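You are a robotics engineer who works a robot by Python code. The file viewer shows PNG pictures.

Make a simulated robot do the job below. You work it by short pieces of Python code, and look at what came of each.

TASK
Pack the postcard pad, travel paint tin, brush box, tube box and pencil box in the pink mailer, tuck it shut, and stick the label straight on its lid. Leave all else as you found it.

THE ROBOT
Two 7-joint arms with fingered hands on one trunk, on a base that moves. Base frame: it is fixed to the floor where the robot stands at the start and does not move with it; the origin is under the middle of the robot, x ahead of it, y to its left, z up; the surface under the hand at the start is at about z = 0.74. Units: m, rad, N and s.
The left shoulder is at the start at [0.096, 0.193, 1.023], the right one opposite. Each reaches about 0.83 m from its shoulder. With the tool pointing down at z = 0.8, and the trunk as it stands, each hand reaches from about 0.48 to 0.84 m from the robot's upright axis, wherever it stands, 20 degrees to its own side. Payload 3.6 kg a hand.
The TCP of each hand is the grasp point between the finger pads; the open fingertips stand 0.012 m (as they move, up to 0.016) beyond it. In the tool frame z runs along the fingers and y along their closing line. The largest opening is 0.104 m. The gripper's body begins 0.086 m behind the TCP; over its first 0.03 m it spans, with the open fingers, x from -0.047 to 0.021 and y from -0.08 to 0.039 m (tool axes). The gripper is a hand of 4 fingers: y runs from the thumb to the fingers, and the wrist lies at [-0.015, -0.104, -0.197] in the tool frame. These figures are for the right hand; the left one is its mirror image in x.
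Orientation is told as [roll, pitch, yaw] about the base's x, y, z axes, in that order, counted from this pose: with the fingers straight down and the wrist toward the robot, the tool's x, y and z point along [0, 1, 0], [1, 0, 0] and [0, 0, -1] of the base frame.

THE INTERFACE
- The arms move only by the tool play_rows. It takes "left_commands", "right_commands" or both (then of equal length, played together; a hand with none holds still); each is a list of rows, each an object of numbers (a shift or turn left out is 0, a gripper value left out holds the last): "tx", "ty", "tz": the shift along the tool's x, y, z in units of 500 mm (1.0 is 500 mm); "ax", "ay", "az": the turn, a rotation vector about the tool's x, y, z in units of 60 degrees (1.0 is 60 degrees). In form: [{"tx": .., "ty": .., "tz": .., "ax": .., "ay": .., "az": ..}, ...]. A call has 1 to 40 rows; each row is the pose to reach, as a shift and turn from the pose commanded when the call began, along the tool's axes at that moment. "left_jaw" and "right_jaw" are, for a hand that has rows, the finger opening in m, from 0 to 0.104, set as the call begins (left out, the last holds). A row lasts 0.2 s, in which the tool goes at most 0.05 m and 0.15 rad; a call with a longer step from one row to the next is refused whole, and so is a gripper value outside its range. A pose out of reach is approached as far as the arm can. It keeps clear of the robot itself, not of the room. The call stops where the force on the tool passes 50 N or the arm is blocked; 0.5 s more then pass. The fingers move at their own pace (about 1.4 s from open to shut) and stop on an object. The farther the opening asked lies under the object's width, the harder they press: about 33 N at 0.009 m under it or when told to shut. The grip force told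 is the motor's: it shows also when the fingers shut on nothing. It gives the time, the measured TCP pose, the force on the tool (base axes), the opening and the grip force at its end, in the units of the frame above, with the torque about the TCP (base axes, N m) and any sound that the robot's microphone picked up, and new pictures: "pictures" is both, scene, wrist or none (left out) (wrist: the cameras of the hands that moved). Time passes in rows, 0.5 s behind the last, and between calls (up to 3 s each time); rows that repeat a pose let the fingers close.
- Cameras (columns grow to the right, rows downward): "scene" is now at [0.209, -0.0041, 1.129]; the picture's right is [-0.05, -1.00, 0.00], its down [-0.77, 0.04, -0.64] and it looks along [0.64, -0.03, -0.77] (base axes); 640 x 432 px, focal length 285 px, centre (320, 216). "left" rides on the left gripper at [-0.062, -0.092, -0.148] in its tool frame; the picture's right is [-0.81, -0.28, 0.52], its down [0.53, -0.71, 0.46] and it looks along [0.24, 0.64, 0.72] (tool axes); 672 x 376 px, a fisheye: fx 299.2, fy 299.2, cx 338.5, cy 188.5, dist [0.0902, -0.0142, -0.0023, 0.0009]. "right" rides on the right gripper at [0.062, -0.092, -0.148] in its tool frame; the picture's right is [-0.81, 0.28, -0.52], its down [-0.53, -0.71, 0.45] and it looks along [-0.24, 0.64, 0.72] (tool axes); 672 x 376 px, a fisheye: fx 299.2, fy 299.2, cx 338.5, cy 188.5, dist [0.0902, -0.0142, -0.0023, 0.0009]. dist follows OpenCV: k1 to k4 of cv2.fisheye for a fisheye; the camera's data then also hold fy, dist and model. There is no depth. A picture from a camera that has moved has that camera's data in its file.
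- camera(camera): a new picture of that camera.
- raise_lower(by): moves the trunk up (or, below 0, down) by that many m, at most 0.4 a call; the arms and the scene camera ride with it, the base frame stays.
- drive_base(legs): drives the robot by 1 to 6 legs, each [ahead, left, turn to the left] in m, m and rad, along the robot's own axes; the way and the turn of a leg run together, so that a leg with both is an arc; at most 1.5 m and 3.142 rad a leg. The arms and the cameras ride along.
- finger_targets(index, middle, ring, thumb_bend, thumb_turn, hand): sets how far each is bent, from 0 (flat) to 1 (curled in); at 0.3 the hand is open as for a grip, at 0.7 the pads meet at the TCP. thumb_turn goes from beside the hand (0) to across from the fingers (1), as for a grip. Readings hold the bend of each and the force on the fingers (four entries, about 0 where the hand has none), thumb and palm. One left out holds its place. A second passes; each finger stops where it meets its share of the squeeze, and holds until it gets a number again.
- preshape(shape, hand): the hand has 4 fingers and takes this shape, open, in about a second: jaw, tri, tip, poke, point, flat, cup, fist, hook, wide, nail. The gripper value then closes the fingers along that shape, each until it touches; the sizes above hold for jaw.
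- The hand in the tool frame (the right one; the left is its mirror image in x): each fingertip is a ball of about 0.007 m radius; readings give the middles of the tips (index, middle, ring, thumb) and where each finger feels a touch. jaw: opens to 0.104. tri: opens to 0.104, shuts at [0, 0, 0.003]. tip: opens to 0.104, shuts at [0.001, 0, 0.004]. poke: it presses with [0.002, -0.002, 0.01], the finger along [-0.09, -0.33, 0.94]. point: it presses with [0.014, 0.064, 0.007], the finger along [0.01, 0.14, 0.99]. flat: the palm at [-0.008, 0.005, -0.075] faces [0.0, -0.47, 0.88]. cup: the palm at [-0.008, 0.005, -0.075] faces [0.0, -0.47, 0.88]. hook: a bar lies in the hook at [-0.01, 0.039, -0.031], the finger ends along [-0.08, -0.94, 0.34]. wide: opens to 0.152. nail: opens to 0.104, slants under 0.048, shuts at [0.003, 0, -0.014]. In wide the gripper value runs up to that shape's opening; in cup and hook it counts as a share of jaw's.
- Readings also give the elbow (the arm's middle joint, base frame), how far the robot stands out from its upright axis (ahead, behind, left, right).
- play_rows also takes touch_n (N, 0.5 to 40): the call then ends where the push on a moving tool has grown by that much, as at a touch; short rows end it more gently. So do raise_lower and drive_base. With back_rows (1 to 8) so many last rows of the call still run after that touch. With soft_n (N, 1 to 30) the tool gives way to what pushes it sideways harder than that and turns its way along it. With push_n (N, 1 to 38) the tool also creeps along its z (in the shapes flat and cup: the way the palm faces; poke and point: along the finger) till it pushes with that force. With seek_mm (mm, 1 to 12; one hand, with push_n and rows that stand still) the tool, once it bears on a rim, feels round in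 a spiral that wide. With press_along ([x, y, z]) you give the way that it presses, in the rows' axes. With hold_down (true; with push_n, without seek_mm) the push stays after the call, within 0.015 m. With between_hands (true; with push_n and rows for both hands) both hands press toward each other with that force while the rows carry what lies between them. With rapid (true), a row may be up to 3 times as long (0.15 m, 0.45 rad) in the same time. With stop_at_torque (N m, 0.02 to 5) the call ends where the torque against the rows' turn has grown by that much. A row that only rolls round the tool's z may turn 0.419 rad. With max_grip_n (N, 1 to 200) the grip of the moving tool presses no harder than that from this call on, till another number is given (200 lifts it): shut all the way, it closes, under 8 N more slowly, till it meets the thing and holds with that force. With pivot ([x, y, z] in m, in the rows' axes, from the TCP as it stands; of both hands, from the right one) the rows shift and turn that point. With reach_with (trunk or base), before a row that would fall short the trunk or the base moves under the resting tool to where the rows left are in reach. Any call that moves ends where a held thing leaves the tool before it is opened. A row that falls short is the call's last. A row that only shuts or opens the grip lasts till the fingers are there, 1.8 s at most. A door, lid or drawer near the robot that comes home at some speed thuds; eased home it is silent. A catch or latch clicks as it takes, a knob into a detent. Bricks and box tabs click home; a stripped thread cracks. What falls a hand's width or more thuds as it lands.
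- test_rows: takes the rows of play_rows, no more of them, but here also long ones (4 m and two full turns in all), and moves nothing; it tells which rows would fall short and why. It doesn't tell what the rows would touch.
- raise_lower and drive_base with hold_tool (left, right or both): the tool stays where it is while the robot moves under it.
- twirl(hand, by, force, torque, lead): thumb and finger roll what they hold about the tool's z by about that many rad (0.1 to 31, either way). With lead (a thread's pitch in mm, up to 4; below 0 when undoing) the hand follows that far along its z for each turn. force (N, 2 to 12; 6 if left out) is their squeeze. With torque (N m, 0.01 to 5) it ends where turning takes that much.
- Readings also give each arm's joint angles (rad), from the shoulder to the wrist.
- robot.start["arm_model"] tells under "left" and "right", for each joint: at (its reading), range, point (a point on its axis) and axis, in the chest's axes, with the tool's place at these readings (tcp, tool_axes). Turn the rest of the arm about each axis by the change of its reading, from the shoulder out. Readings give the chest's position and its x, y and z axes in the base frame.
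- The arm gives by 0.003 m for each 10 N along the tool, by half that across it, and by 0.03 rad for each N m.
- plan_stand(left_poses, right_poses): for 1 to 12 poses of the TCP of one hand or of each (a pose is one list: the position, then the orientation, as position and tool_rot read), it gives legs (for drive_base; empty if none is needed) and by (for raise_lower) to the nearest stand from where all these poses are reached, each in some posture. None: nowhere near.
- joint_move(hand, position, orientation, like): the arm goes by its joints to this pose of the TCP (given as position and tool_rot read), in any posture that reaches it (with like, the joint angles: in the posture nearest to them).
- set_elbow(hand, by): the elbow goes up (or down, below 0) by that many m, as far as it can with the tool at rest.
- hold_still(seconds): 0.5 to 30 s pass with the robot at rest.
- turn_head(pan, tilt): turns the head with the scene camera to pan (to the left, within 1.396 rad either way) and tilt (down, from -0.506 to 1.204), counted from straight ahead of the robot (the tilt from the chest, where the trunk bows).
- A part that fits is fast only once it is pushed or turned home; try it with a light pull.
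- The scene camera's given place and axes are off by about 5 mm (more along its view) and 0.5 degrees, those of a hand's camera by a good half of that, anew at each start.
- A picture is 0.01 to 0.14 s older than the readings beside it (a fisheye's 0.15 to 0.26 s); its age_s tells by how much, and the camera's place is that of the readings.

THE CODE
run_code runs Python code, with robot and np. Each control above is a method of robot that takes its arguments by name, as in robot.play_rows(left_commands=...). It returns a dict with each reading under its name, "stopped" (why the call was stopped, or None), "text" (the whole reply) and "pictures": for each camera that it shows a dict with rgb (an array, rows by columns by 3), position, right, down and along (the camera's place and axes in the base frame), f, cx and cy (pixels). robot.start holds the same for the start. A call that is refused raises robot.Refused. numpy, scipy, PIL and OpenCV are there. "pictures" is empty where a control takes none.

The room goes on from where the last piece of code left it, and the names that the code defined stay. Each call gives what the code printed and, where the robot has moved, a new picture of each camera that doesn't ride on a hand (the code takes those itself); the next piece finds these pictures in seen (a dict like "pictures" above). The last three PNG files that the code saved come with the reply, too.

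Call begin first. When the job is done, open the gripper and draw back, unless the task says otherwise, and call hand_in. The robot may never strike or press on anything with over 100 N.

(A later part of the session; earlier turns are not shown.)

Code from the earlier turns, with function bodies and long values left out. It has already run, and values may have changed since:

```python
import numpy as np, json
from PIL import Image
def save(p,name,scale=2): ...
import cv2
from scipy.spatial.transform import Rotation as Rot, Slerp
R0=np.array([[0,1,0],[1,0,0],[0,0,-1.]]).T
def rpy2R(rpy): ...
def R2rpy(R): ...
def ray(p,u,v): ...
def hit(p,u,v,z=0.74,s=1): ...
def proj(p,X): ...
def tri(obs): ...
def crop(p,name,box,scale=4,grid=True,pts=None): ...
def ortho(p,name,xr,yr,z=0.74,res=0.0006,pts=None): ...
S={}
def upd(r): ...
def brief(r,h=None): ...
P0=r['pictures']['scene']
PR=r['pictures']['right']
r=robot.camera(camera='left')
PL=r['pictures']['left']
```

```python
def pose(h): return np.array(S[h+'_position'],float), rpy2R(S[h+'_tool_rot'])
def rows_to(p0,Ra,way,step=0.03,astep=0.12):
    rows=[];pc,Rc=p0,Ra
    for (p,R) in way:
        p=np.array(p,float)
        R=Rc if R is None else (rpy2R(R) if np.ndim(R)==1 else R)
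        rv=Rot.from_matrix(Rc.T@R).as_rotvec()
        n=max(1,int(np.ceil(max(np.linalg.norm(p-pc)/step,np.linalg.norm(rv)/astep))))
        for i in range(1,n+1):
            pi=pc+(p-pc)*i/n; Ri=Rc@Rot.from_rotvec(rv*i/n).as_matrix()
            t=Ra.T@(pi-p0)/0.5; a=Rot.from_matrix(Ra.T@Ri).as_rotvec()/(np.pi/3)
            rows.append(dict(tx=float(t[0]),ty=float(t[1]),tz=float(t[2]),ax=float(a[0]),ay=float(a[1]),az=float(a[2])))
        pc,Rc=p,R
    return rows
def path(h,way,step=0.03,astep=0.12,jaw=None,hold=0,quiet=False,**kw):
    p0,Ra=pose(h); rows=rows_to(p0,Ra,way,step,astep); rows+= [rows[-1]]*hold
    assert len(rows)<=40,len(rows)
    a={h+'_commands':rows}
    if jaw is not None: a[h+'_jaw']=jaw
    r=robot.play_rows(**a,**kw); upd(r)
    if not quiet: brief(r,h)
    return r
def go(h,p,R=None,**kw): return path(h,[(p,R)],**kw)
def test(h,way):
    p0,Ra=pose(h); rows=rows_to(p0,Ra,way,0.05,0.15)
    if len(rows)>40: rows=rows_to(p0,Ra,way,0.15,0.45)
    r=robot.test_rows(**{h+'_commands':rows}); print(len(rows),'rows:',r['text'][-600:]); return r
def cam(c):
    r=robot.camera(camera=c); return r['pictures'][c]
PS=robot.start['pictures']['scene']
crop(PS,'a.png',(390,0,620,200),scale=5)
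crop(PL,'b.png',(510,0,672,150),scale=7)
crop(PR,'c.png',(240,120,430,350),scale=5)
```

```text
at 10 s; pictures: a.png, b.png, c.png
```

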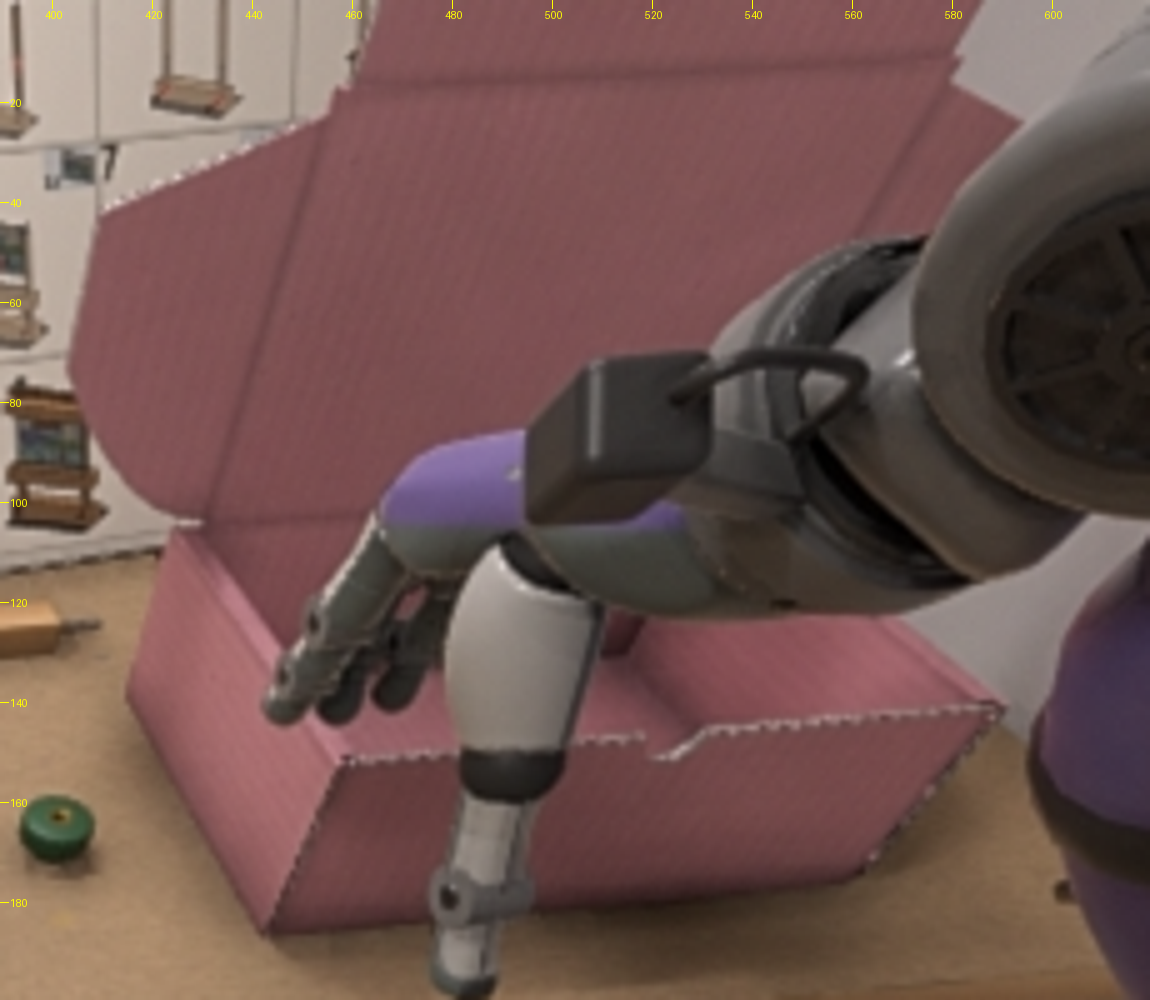

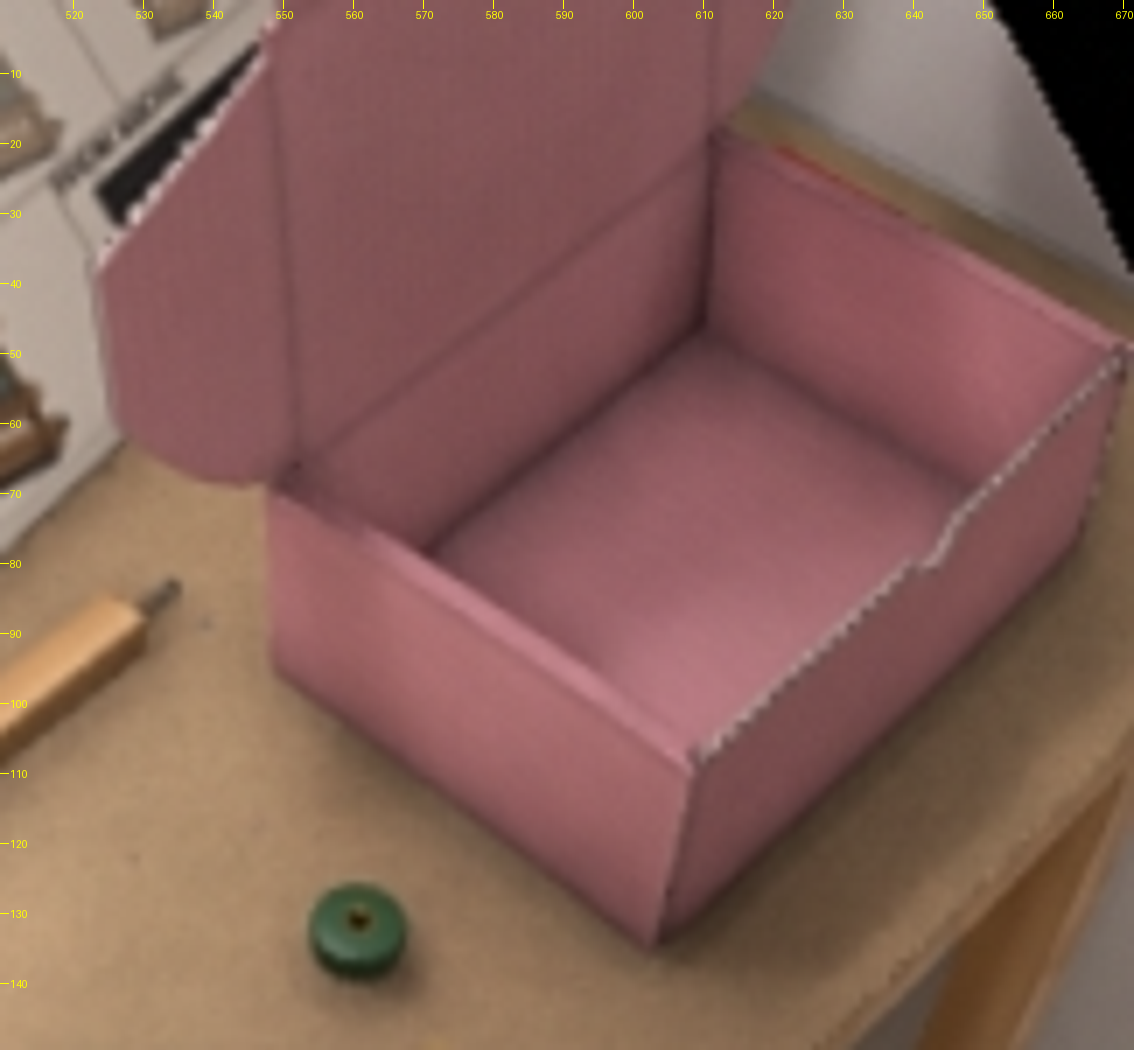

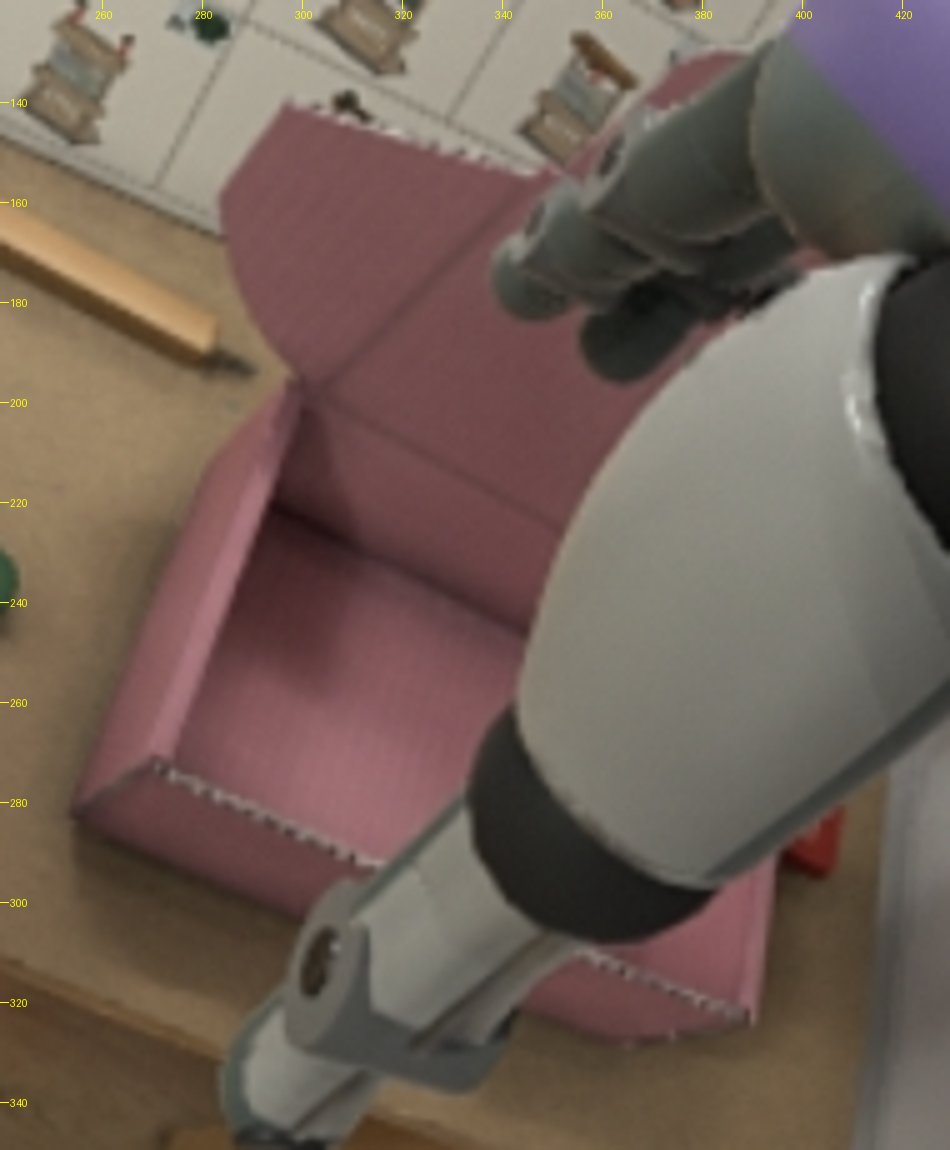

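```python
pts={
'FLb':[(P0,413.3,226.7),(PS,442.3,186.5),(PL,602.8,135),(PR,254,282.5)],
'FLt':[(P0,421,207.8),(PS,458,152),(PL,608.5,108.8),(PR,269.8,271.5)],
'FRt':[(P0,514,202.5),(PS,590,141.5),(PL,670.5,50),(PR,390,324)],
'FRb':[(P0,499,221.5),(PS,561,174.5),(PL,663.7,76)],
'BLb':[(P0,399.7,187),(PS,414.5,138.5),(PL,548.3,95),(PR,281,214)],
'BLt':[(P0,406.5,166.5),(PS,424.5,105.5),(PL,547.8,68.5),(PR,297.5,194.5)],
'lidL':[(P0,423.7,120.8),(PS,456.7,17),(PR,349,153)],
'lidR':[(P0,510.5,115.5),(PS,581.5,11)],
'flapLtop':[(P0,392.5,134),(PS,409.3,42),(PL,523.3,38),(PR,297,139.5)],
'flapLlow':[(P0,389,149.5),(PS,403,73),(PR,283.5,159)],
'knob':[(P0,386.3,208),(PS,401.3,162.7),(PL,560.7,131)],
}
for k,o in pts.items(): print(k,*tri(o))
```

```text
FLb [ 0.5922 -0.2614  0.7458] [0.0011, 0.0033, 0.0063, 0.0022]
FLt [ 0.5938 -0.262   0.826 ] [0.0015, 0.0029, 0.0058, 0.0018]
FRt [ 0.6098 -0.5062  0.8262] [0.0012, 0.0025, 0.0051, 0.0042]
FRb [ 0.6161 -0.5145  0.7408] [0.0028, 0.0023, 0.0047]
BLb [ 0.7496 -0.2502  0.7435] [0.0019, 0.0029, 0.0082, 0.0049]
BLt [ 0.752  -0.251   0.8246] [0.0022, 0.0042, 0.0073, 0.0043]
lidL [ 0.7528 -0.261   0.9757] [0.0001, 0.0018, 0.0019]
lidR [ 0.7769 -0.4894  0.9754] [0.0001, 0.0001]
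flapLtop [ 0.7468 -0.1888  0.9444] [0.0031, 0.0032, 0.0069, 0.0011]
flapLlow [ 0.7464 -0.1883  0.89  ] [0.0007, 0.0012, 0.0012]
knob [ 0.6551 -0.1949  0.7534] [0.0025, 0.0026, 0.0049]
at 10 s; pictures: none, as the robot has not moved
```

```python
AM=robot.start['arm_model']
def fk(h,q,chest=None):
    m=AM[h]; T=np.eye(4); P=[]
    for i in range(7):
        a=np.array(m['axis'][i]);a/=np.linalg.norm(a);pt=np.array(m['point'][i])
        P.append((T@np.r_[pt,1])[:3])
        Ri=Rot.from_rotvec(a*(q[i]-m['at'][i])).as_matrix(); Ti=np.eye(4);Ti[:3,:3]=Ri;Ti[:3,3]=pt-Ri@pt
        T=T@Ti
    tcp=(T@np.r_[m['tcp'],1])[:3]; Rt=T[:3,:3]@np.array(m['tool_axes']).T
    cp,cR=chest if chest is not None else (np.array(S['chest position']),np.array(S['chest axes']).T)
    return cp+cR@tcp,cR@Rt,[cp+cR@p for p in P]
print(fk('right',S['right_joint angles']),pose('right'))
for yaw in (-0.5,-1.0,-1.4):
    test('right',[((0.6,-0.3,1.16),(0,0,yaw/2)),((0.72,-0.45,1.16),(0,0,yaw))])
```

```text
(array([ 0.5171, -0.2305,  1.114 ]), array([[-0.0001,  1.0001,  0.0015],
       [ 1.    ,  0.0001,  0.0018],
       [ 0.0018,  0.0015, -1.0001]]), [array([ 0.033 , -0.1233,  1.277 ]), array([ 0.033 , -0.1913,  1.277 ]), array([ 0.0855, -0.2529,  1.2301]), array([ 0.2317, -0.3875,  1.1348]), array([ 0.3058, -0.3519,  1.1856]), array([ 0.4124, -0.2458,  1.3111]), array([ 0.4456, -0.2457,  1.2672])]) (array([ 0.5155, -0.2313,  1.1143]), array([[-0.   ,  1.   ,  0.001],
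       [ 1.   ,  0.   ,  0.002],
       [ 0.002,  0.001, -1.   ]]))
7 rows: right hand would fall short: row 7 (row 7: the arm is stretched; short by 0.037 m and 0.052 rad; no clear posture reaches the last pose from here; it does with the base 0.1 m ahead and 0.0 to the left; it does with the tool turned by [-0.244, -0.454, 0.0] rad about the base axes; with reach_with the robot looks for a place from which the rows are in reach)
right fingertips at the last pose, as now bent (base frame): [[0.774, -0.473, 1.16], [0.767, -0.488, 1.159], [0.759, -0.503, 1.163], [0.668, -0.422, 1.16]]
8 rows: right hand would fall short: row 8 (row 8: the arm is stretched; short by 0.048 m and 0.122 rad; no clear posture reaches the last pose from here; it does with the base 0.1 m ahead and 0.0 to the left; it does with the tool turned by [-0.105, -0.506, 0.0] rad about the base axes; with reach_with the robot looks for a place from which the rows are in reach)
right fingertips at the last pose, as now bent (base frame): [[0.757, -0.496, 1.16], [0.743, -0.506, 1.159], [0.728, -0.515, 1.163], [0.688, -0.4, 1.16]]
10 rows: right hand would fall short: row 9, 10 (row 9: the arm is stretched; short by 0.032 m and 0.122 rad; no clear posture reaches the last pose from here; it does with the base 0.2 m ahead and 0.0 to the left; with reach_with the robot looks for a place from which the rows are in reach)
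right fingertips at the last pose, as now bent (base frame): [[0.736, -0.506, 1.16], [0.719, -0.51, 1.159], [0.703, -0.513, 1.163], [0.71, -0.392, 1.16]]
at 10 s; pictures: scene
```

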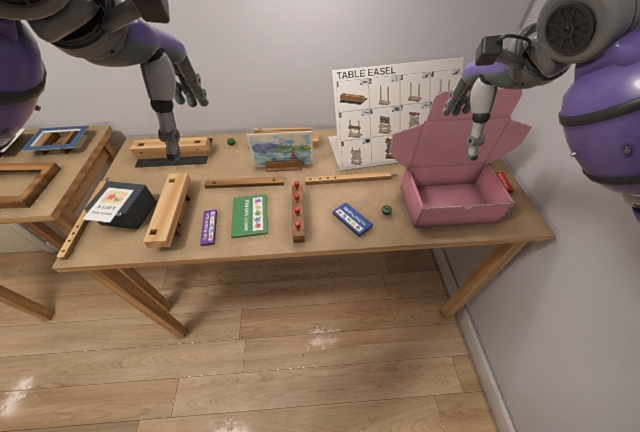

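```python
r=robot.turn_head(pan=0,tilt=1.204); p=r['pictures']['scene']; save(p,'a.png'); print({k:v for k,v in p.items() if k!='rgb'}); PD=p
r=robot.turn_head(pan=-1.0,tilt=1.204); p=r['pictures']['scene']; save(p,'b.png'); print({k:v for k,v in p.items() if k!='rgb'}); PD2=p
```

```text
{'position': array([ 0.0985, -0.    ,  1.3701]), 'right': array([ 0.0003, -1.    ,  0.    ]), 'down': array([-0.9318, -0.0003, -0.363 ]), 'along': array([ 0.363 ,  0.0001, -0.9318]), 'f': 285.4, 'cx': 320.0, 'cy': 216.0, 'age_s': 0.031}
{'position': array([ 0.0721, -0.0482,  1.37  ]), 'right': array([-0.8419, -0.5396,  0.    ]), 'down': array([-0.5028,  0.7846, -0.3628]), 'along': array([ 0.1958, -0.3054, -0.9319]), 'f': 285.4, 'cx': 320.0, 'cy': 216.0, 'age_s': 0.041}
at 13 s; pictures: scene, a.png, b.png
```

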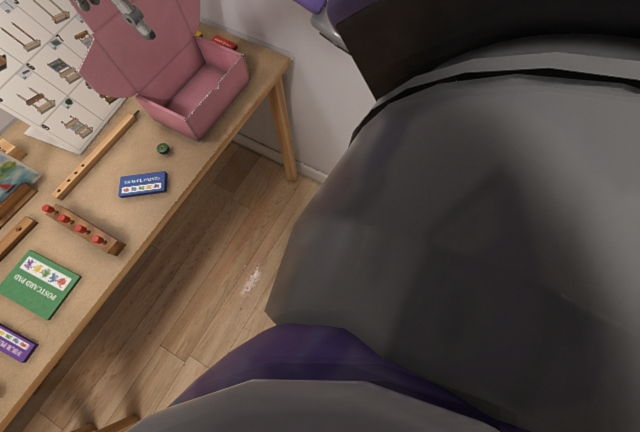

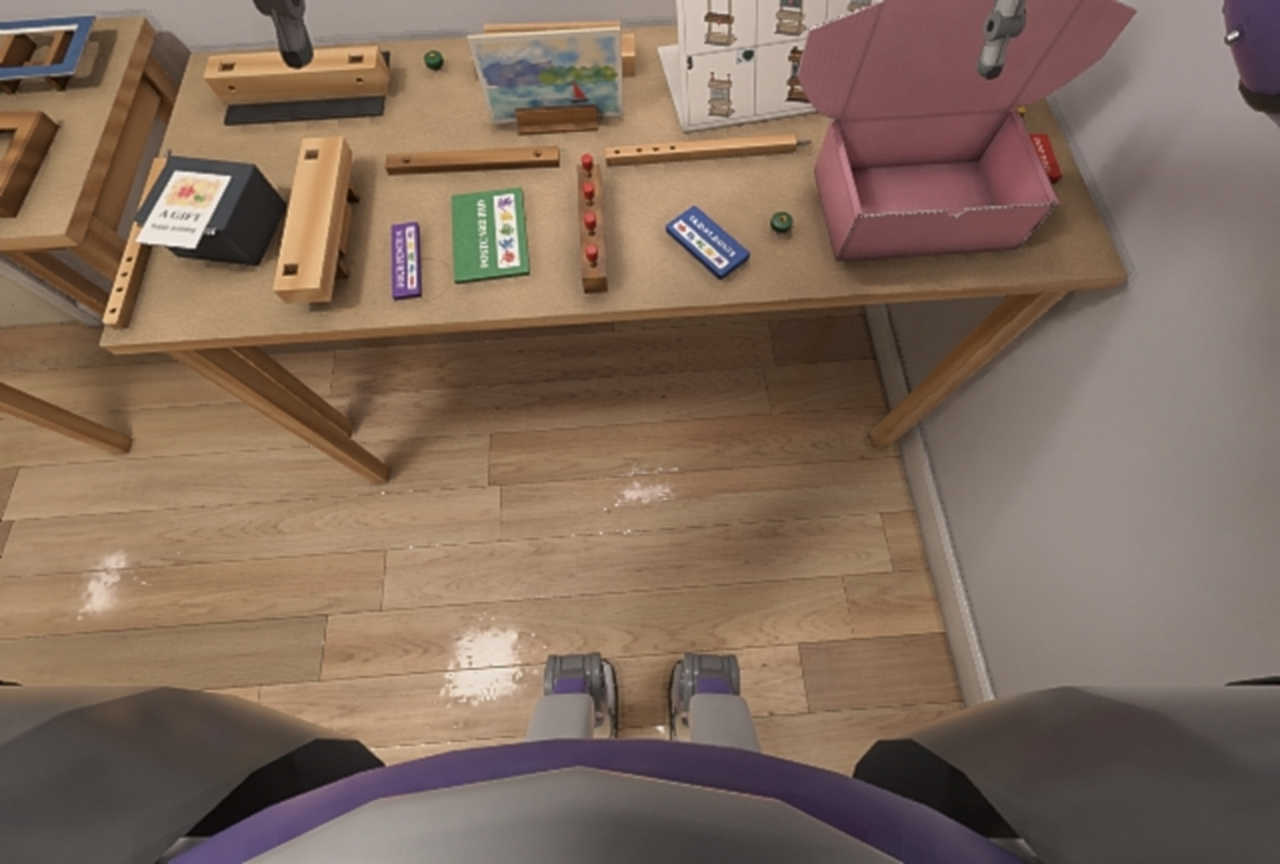

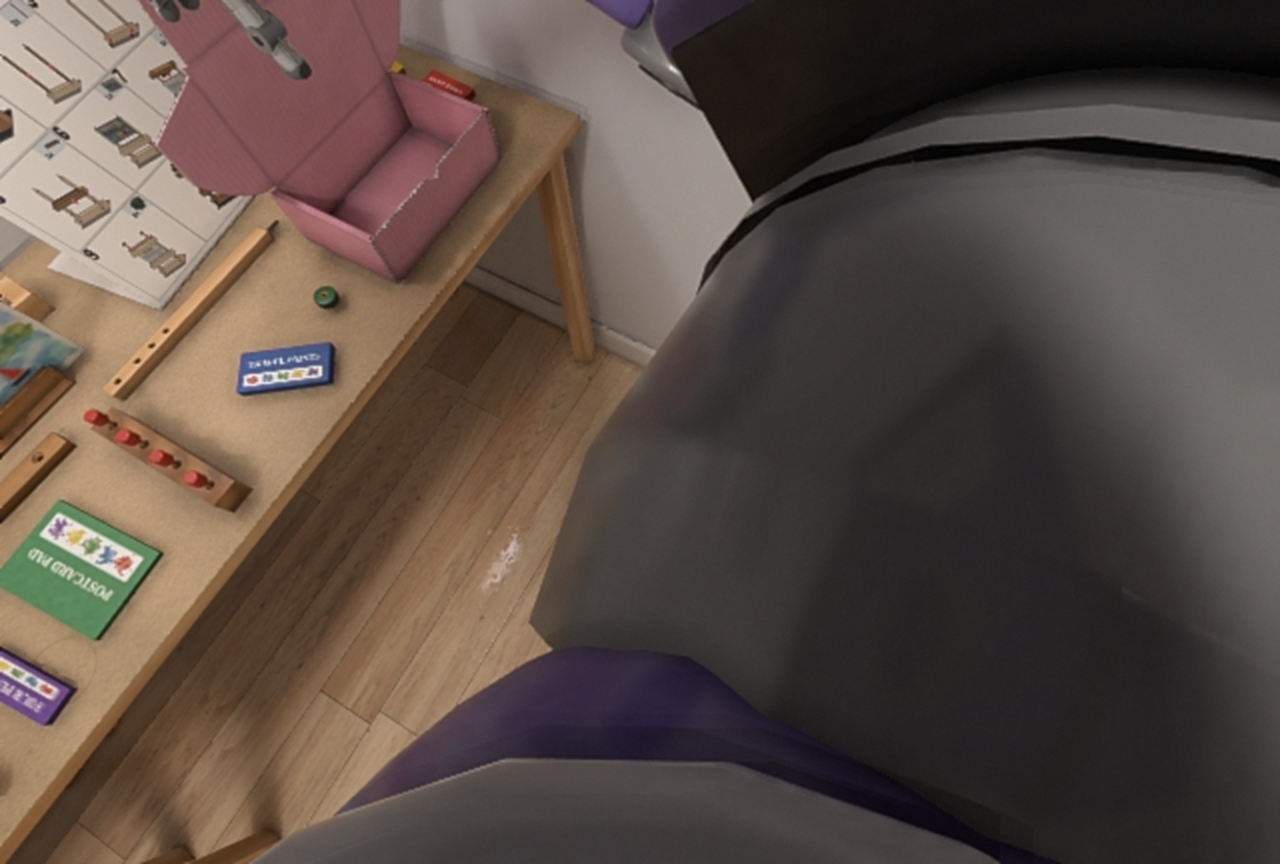

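```python
r=robot.turn_head(pan=-0.5,tilt=0.95)
r=robot.drive_base(legs=[[0.18,0.0,0.0]]); brief(r); print(r['robot x, y, heading'],r['stands out'])
P1=r['pictures']['scene']; save(P1,'a.png')
for yaw in (-0.7,-1.0,-1.4):
    test('right',[((0.7,-0.3,1.16),(0,0,yaw/2)),((0.72,-0.45,1.16),(0,0,yaw))])
```

```text
left p [0.6222, 0.1724, 1.1795] rpy [0.001, -0.001, 0.002] F [-0.1, -0.7, 0.7] open 0.1037 grip 0.0
right p [0.6902, -0.2318, 1.1162] rpy [0.002, -0.005, 0.001] F [-0.1, 0.6, -0.2] open 0.1037 grip 0.2
stopped: None | t 16.3 | head pan, tilt: [-0.499, 0.948]
[0.1782, -0.0001, -0.001] [0.591, 0.26, 0.476, 0.467]
7 rows: every row is in reach
right fingertips at the last pose, as now bent (base frame): [[0.77, -0.482, 1.158], [0.76, -0.496, 1.157], [0.749, -0.509, 1.161], [0.676, -0.412, 1.159]]
8 rows: every row is in reach
right fingertips at the last pose, as now bent (base frame): [[0.758, -0.495, 1.158], [0.744, -0.505, 1.157], [0.73, -0.514, 1.161], [0.69, -0.4, 1.159]]
10 rows: every row is in reach
right fingertips at the last pose, as now bent (base frame): [[0.737, -0.506, 1.158], [0.721, -0.51, 1.157], [0.704, -0.513, 1.161], [0.712, -0.392, 1.159]]
at 16 s; pictures: scene, a.png
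```

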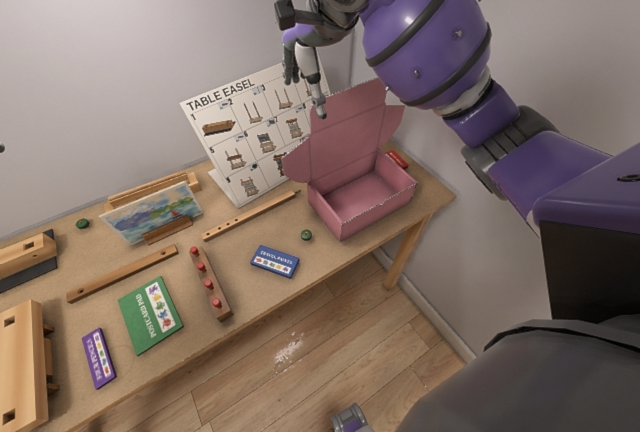

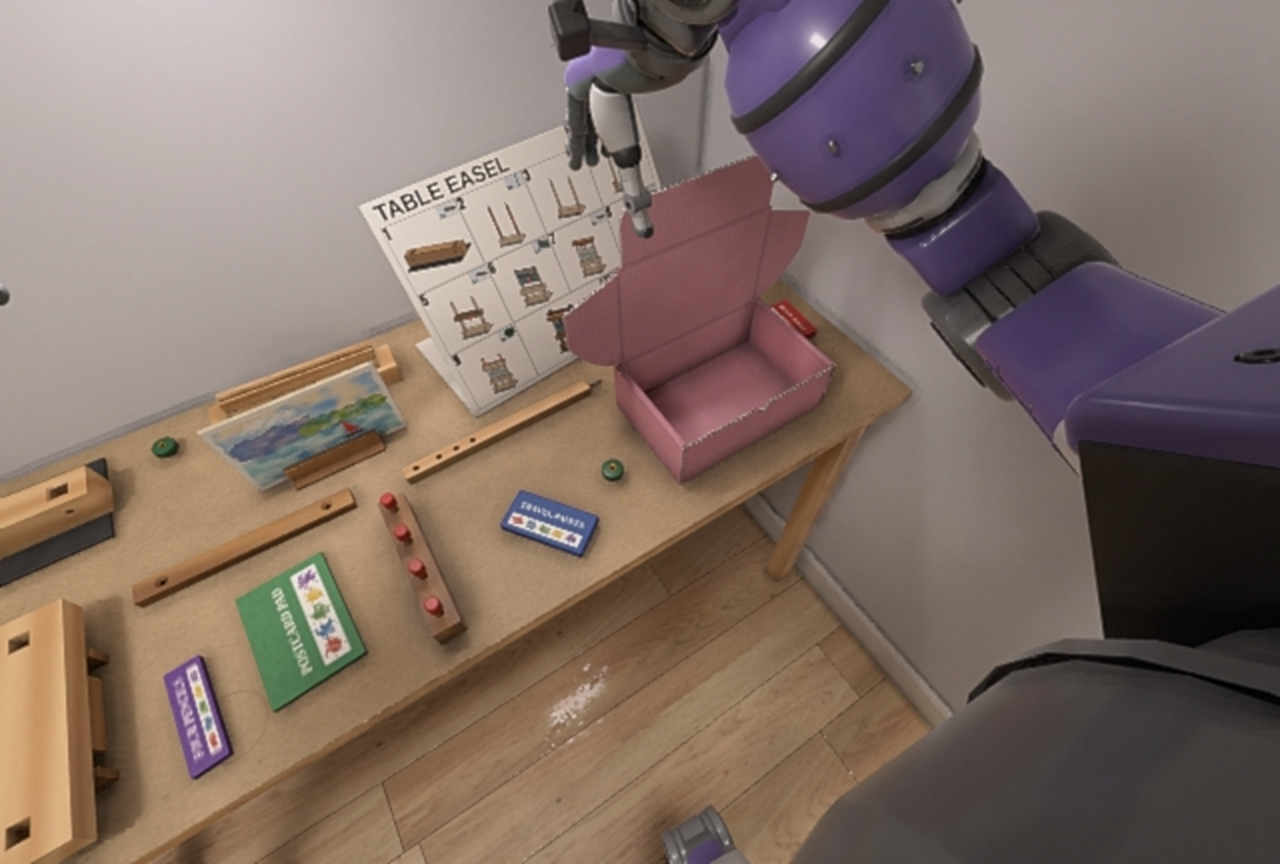

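```python
r=path('right',[((0.69,-0.3,1.17),(0,0,-0.5)),((0.72,-0.47,1.17),(0,0,-1.1))],hold=1)
print(S['right_joint angles'],S['right_elbow'],S['stands out'])
PA=cam('right'); save(PA,'a.png')
```

```text
right p [0.7223, -0.4685, 1.1705] rpy [-0.002, -0.002, -1.096] F [-0.9, -0.6, -0.8] open 0.1037 grip 0.0
stopped: None | t 19.2 | head pan, tilt: [-0.499, 0.948]
[1.527, 0.927, -0.75, 1.386, 0.576, -1.873, 1.119] [0.4085, -0.4271, 1.2357] [0.589, 0.26, 0.476, 0.547]
at 19 s; pictures: scene, a.png
```

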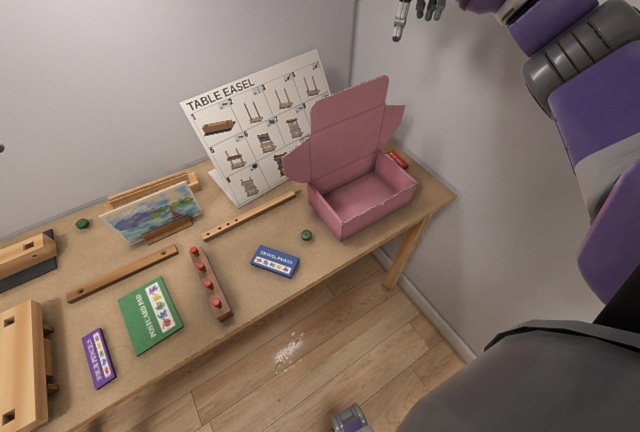

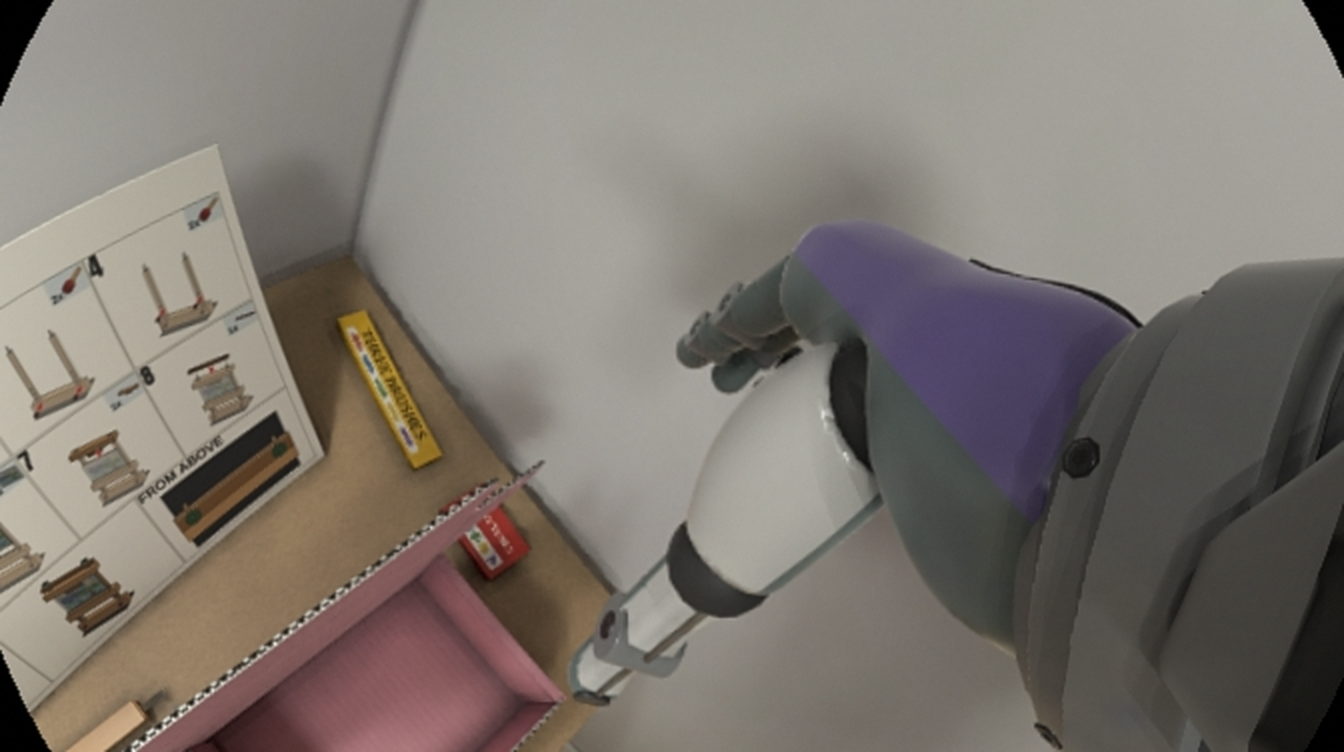

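```python
ortho(PA,'a.png',(0.55,1.15),(-0.7,-0.2),z=0.755,res=0.0006)
crop(PA,'b.png',(130,110,320,320),scale=5)
crop(P1,'c.png',(270,60,470,250),scale=5)
```

```text
at 19 s; pictures: a.png, b.png, c.png
```

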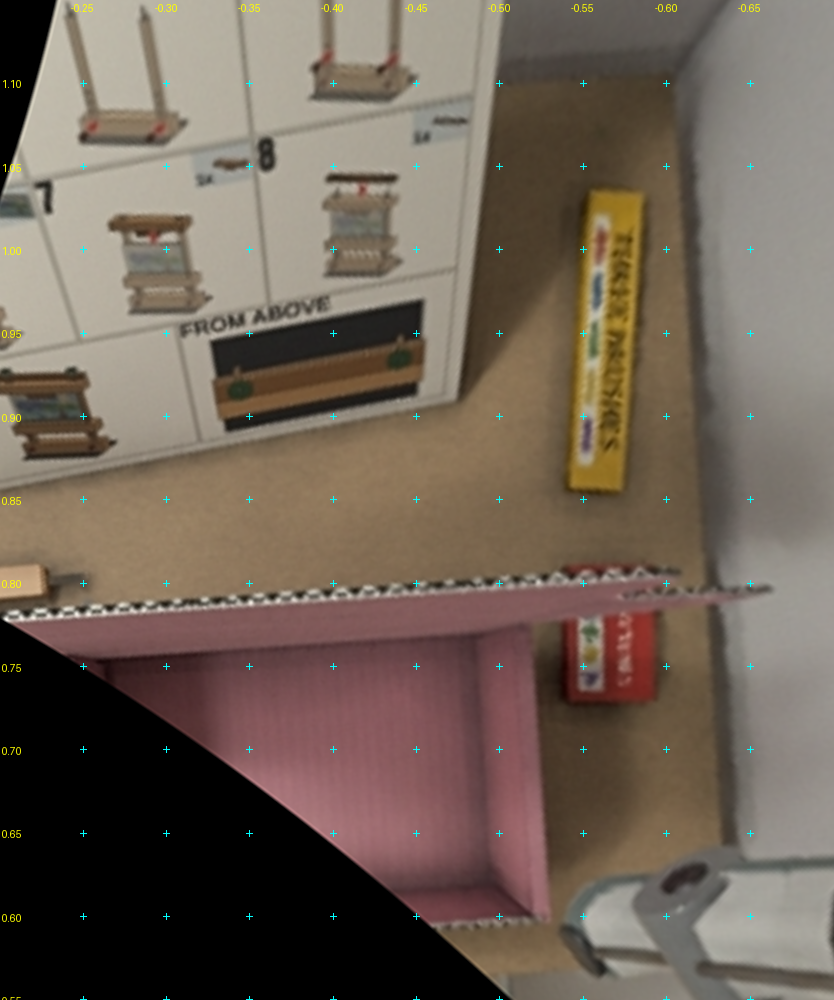

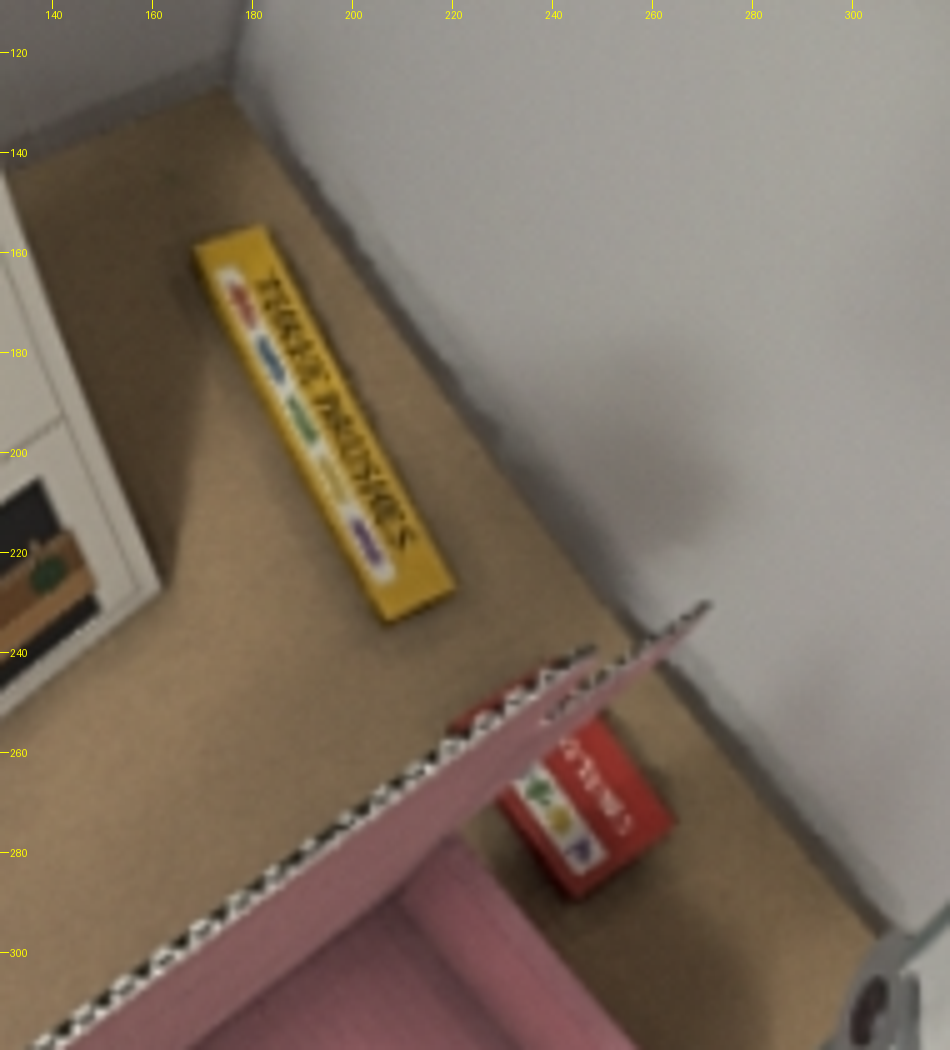

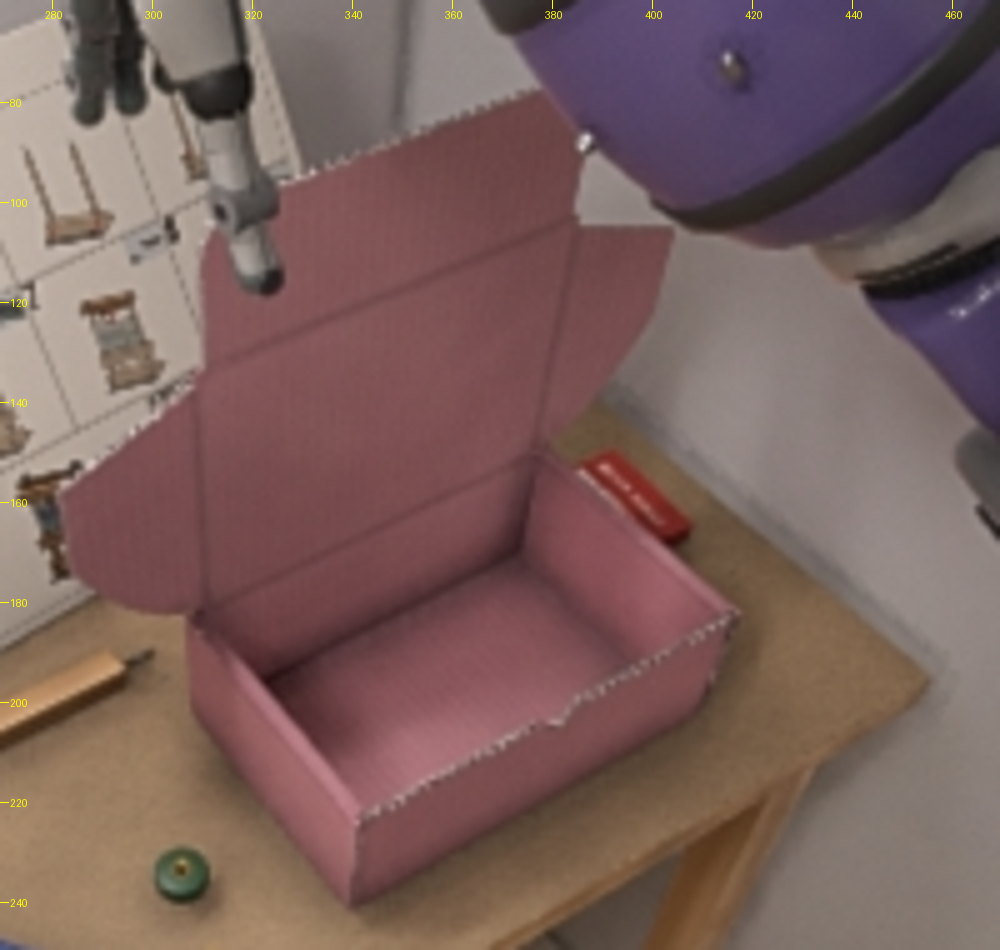

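```python
VIEWS=[]
def snap(c,name=None,scale=2):
    p=cam(c); p=dict(p); p['cam']=c; VIEWS.append(p)
    if name: save(p,name,scale)
    return p
for p,c in [(P0,'scene'),(PS,'scene'),(P1,'scene'),(PD,'scene'),(PR,'right'),(PL,'left'),(PA,'right')]:
    p=dict(p);p['cam']=c;VIEWS.append(p)
r=path('left',[((0.52,0.45,1.12),(0,0,0.3))],hold=1)
snap('left','a.png')
r=path('right',[((0.66,-0.25,1.15),(0,0,-0.3))],hold=1)
snap('right')
r=path('right',[((0.62,-0.12,1.0),(0,0,0.0))],hold=1)
snap('right','b.png')
r=path('right',[((0.62,0.0,0.98),(0,0,0.6))],hold=1)
snap('right','c.png')
print(S['right_joint angles'],S['right_elbow'])
```

```text
left p [0.5204, 0.451, 1.12] rpy [-0.004, -0.001, 0.295] F [0.7, 0.1, 0.4] open 0.1037 grip 0.2
stopped: None | t 21.8 | head pan, tilt: [-0.499, 0.948]
right p [0.6609, -0.2522, 1.1504] rpy [0.0, 0.0, -0.3] F [0.0, -1.0, -0.3] open 0.1037 grip 0.1
stopped: None | t 24.0 | head pan, tilt: [-0.499, 0.948]
right p [0.6213, -0.1202, 0.9989] rpy [0.001, 0.006, -0.005] F [1.0, -0.8, -0.7] open 0.1037 grip 0.0
stopped: None | t 26.1 | head pan, tilt: [-0.499, 0.948]
right p [0.6172, 0.0012, 0.9804] rpy [-0.002, -0.008, 0.6] F [0.6, 0.6, -0.2] open 0.1037 grip 0.0
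stopped: None | t 27.9 | head pan, tilt: [-0.499, 0.948]
[1.168, 0.55, -1.134, 2.03, 0.667, -1.332, 0.677] [0.4338, -0.3305, 1.1128]
at 28 s; pictures: scene, a.png, b.png, c.png
```

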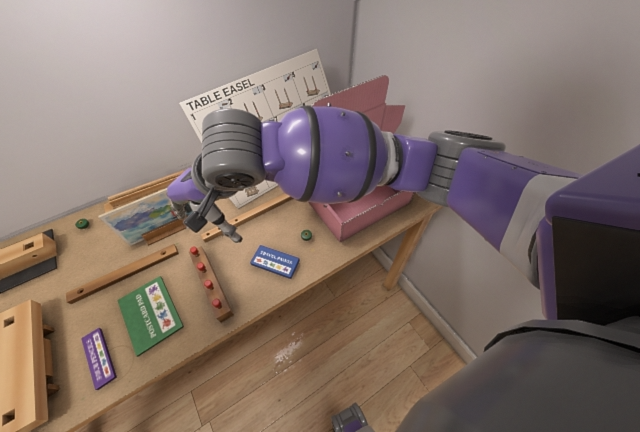

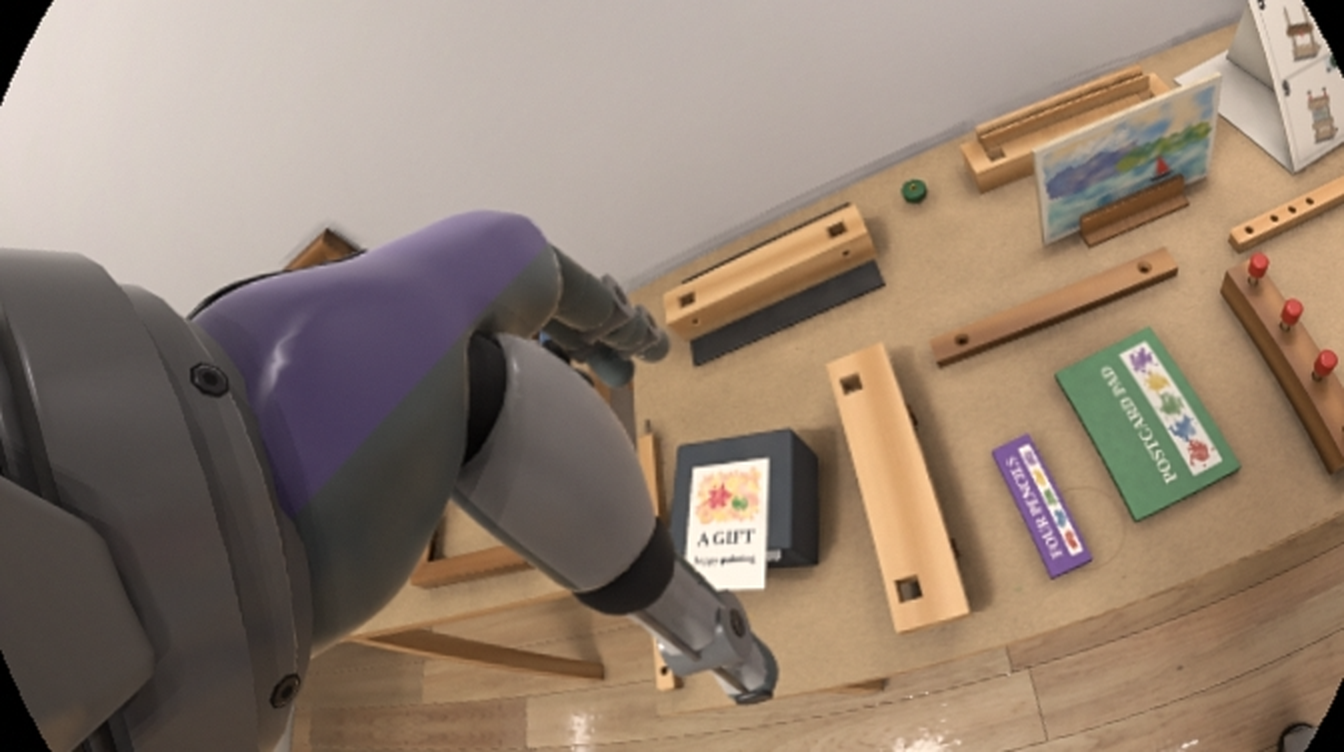

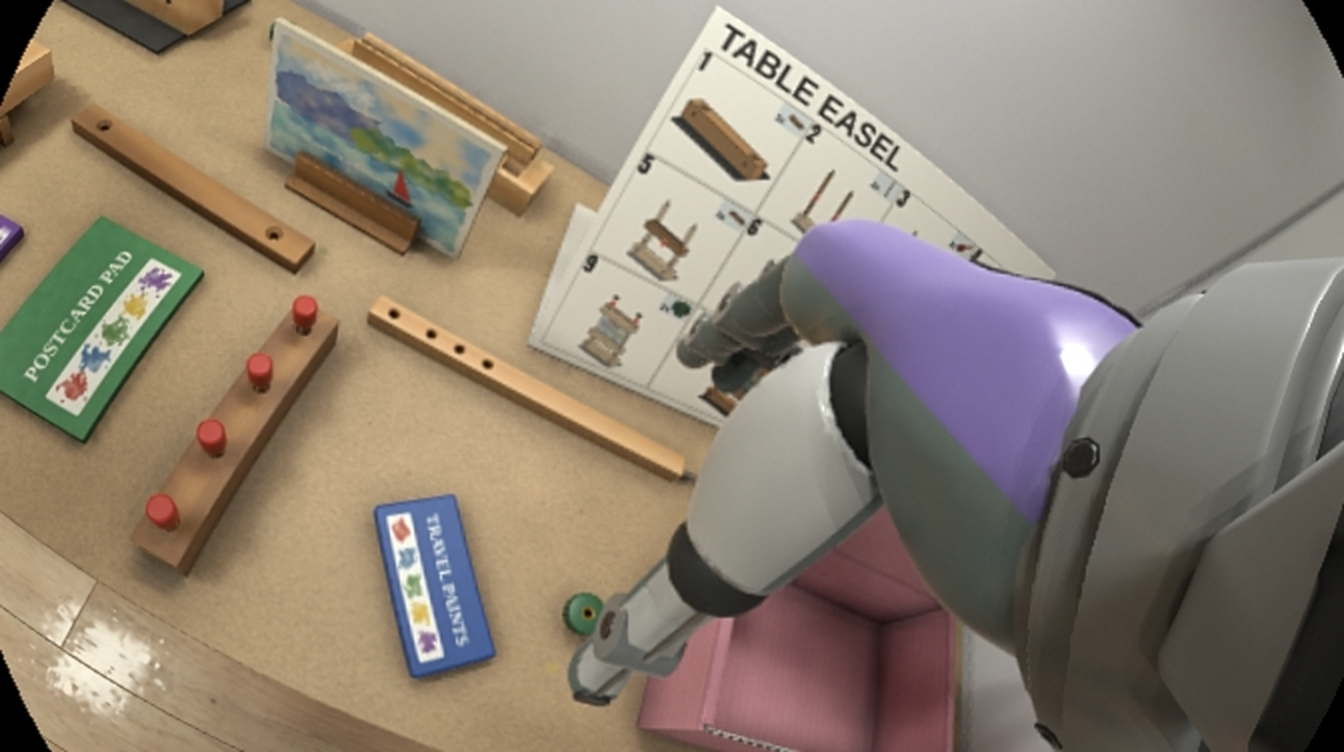

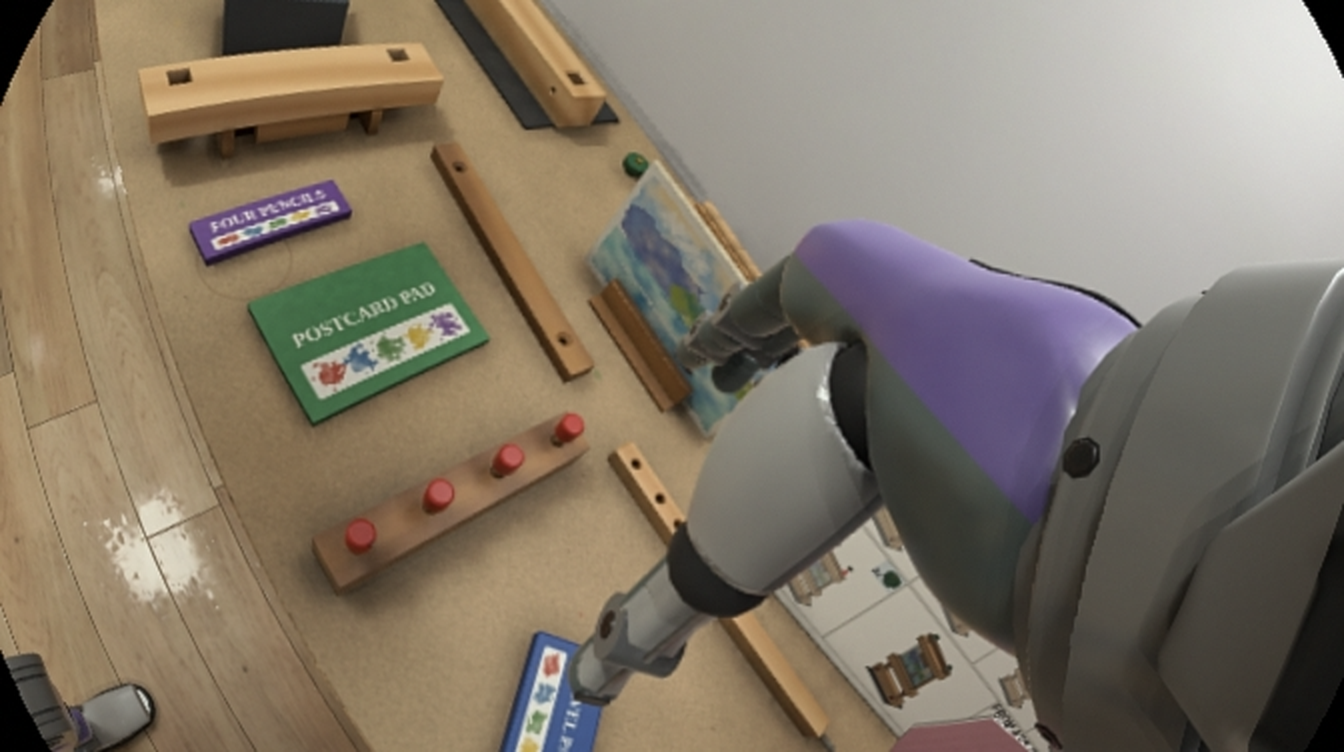

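```python
r=path('right',[((0.64,0.12,0.93),(0,0,1.2))],hold=1,quiet=True); snap('right')
r=path('right',[((0.64,0.20,0.86),(0,0,1.67))],hold=1); snap('right','a.png')
print(S['right_joint angles'],S['right_elbow'])
r=path('right',[((0.66,0.08,0.95),(0,0,0.4))],hold=1,quiet=True); snap('right')
r=path('right',[((0.62,-0.08,1.0),(0,0,0.2)),((0.52,-0.30,1.10),(0,0,0.0))],hold=1); snap('right')
r=path('left',[((0.6,0.3,1.0),(0,0,0.0))],hold=1,quiet=True); snap('left','b.png')
r=path('left',[((0.62,0.15,0.98),(0,0,-0.6))],hold=1,quiet=True); snap('left','c.png')
r=path('left',[((0.64,0.05,0.98),(0,0,-1.2))],hold=1,quiet=True); snap('left')
r=path('left',[((0.6,0.35,1.05),(0,0,-0.3))],hold=1,quiet=True); snap('left')
r=path('left',[((0.52,0.45,1.12),(0,0,0.3))],hold=1)
r=robot.turn_head(pan=0,tilt=1.0); snap('scene')
print(len(VIEWS))
```

```text
right p [0.6408, 0.2012, 0.8601] rpy [0.001, -0.006, 1.667] F [0.4, 0.3, -0.1] open 0.1037 grip 0.2
stopped: None | t 31.0 | head pan, tilt: [-0.499, 0.948]
[1.307, -0.209, -1.356, 0.661, 1.56, -0.948, -1.028] [0.4722, -0.0993, 1.1316]
right p [0.5221, -0.2994, 1.1005] rpy [0.0, 0.001, 0.004] F [-0.6, -0.4, 0.8] open 0.1037 grip 0.1
stopped: None | t 37.6 | head pan, tilt: [-0.499, 0.948]
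left p [0.5196, 0.45, 1.1221] rpy [0.0, 0.004, 0.302] F [-0.5, -0.2, 0.5] open 0.1037 grip 0.0
stopped: None | t 47.5 | head pan, tilt: [-0.499, 0.948]
20
at 49 s; pictures: scene, a.png, b.png, c.png
```

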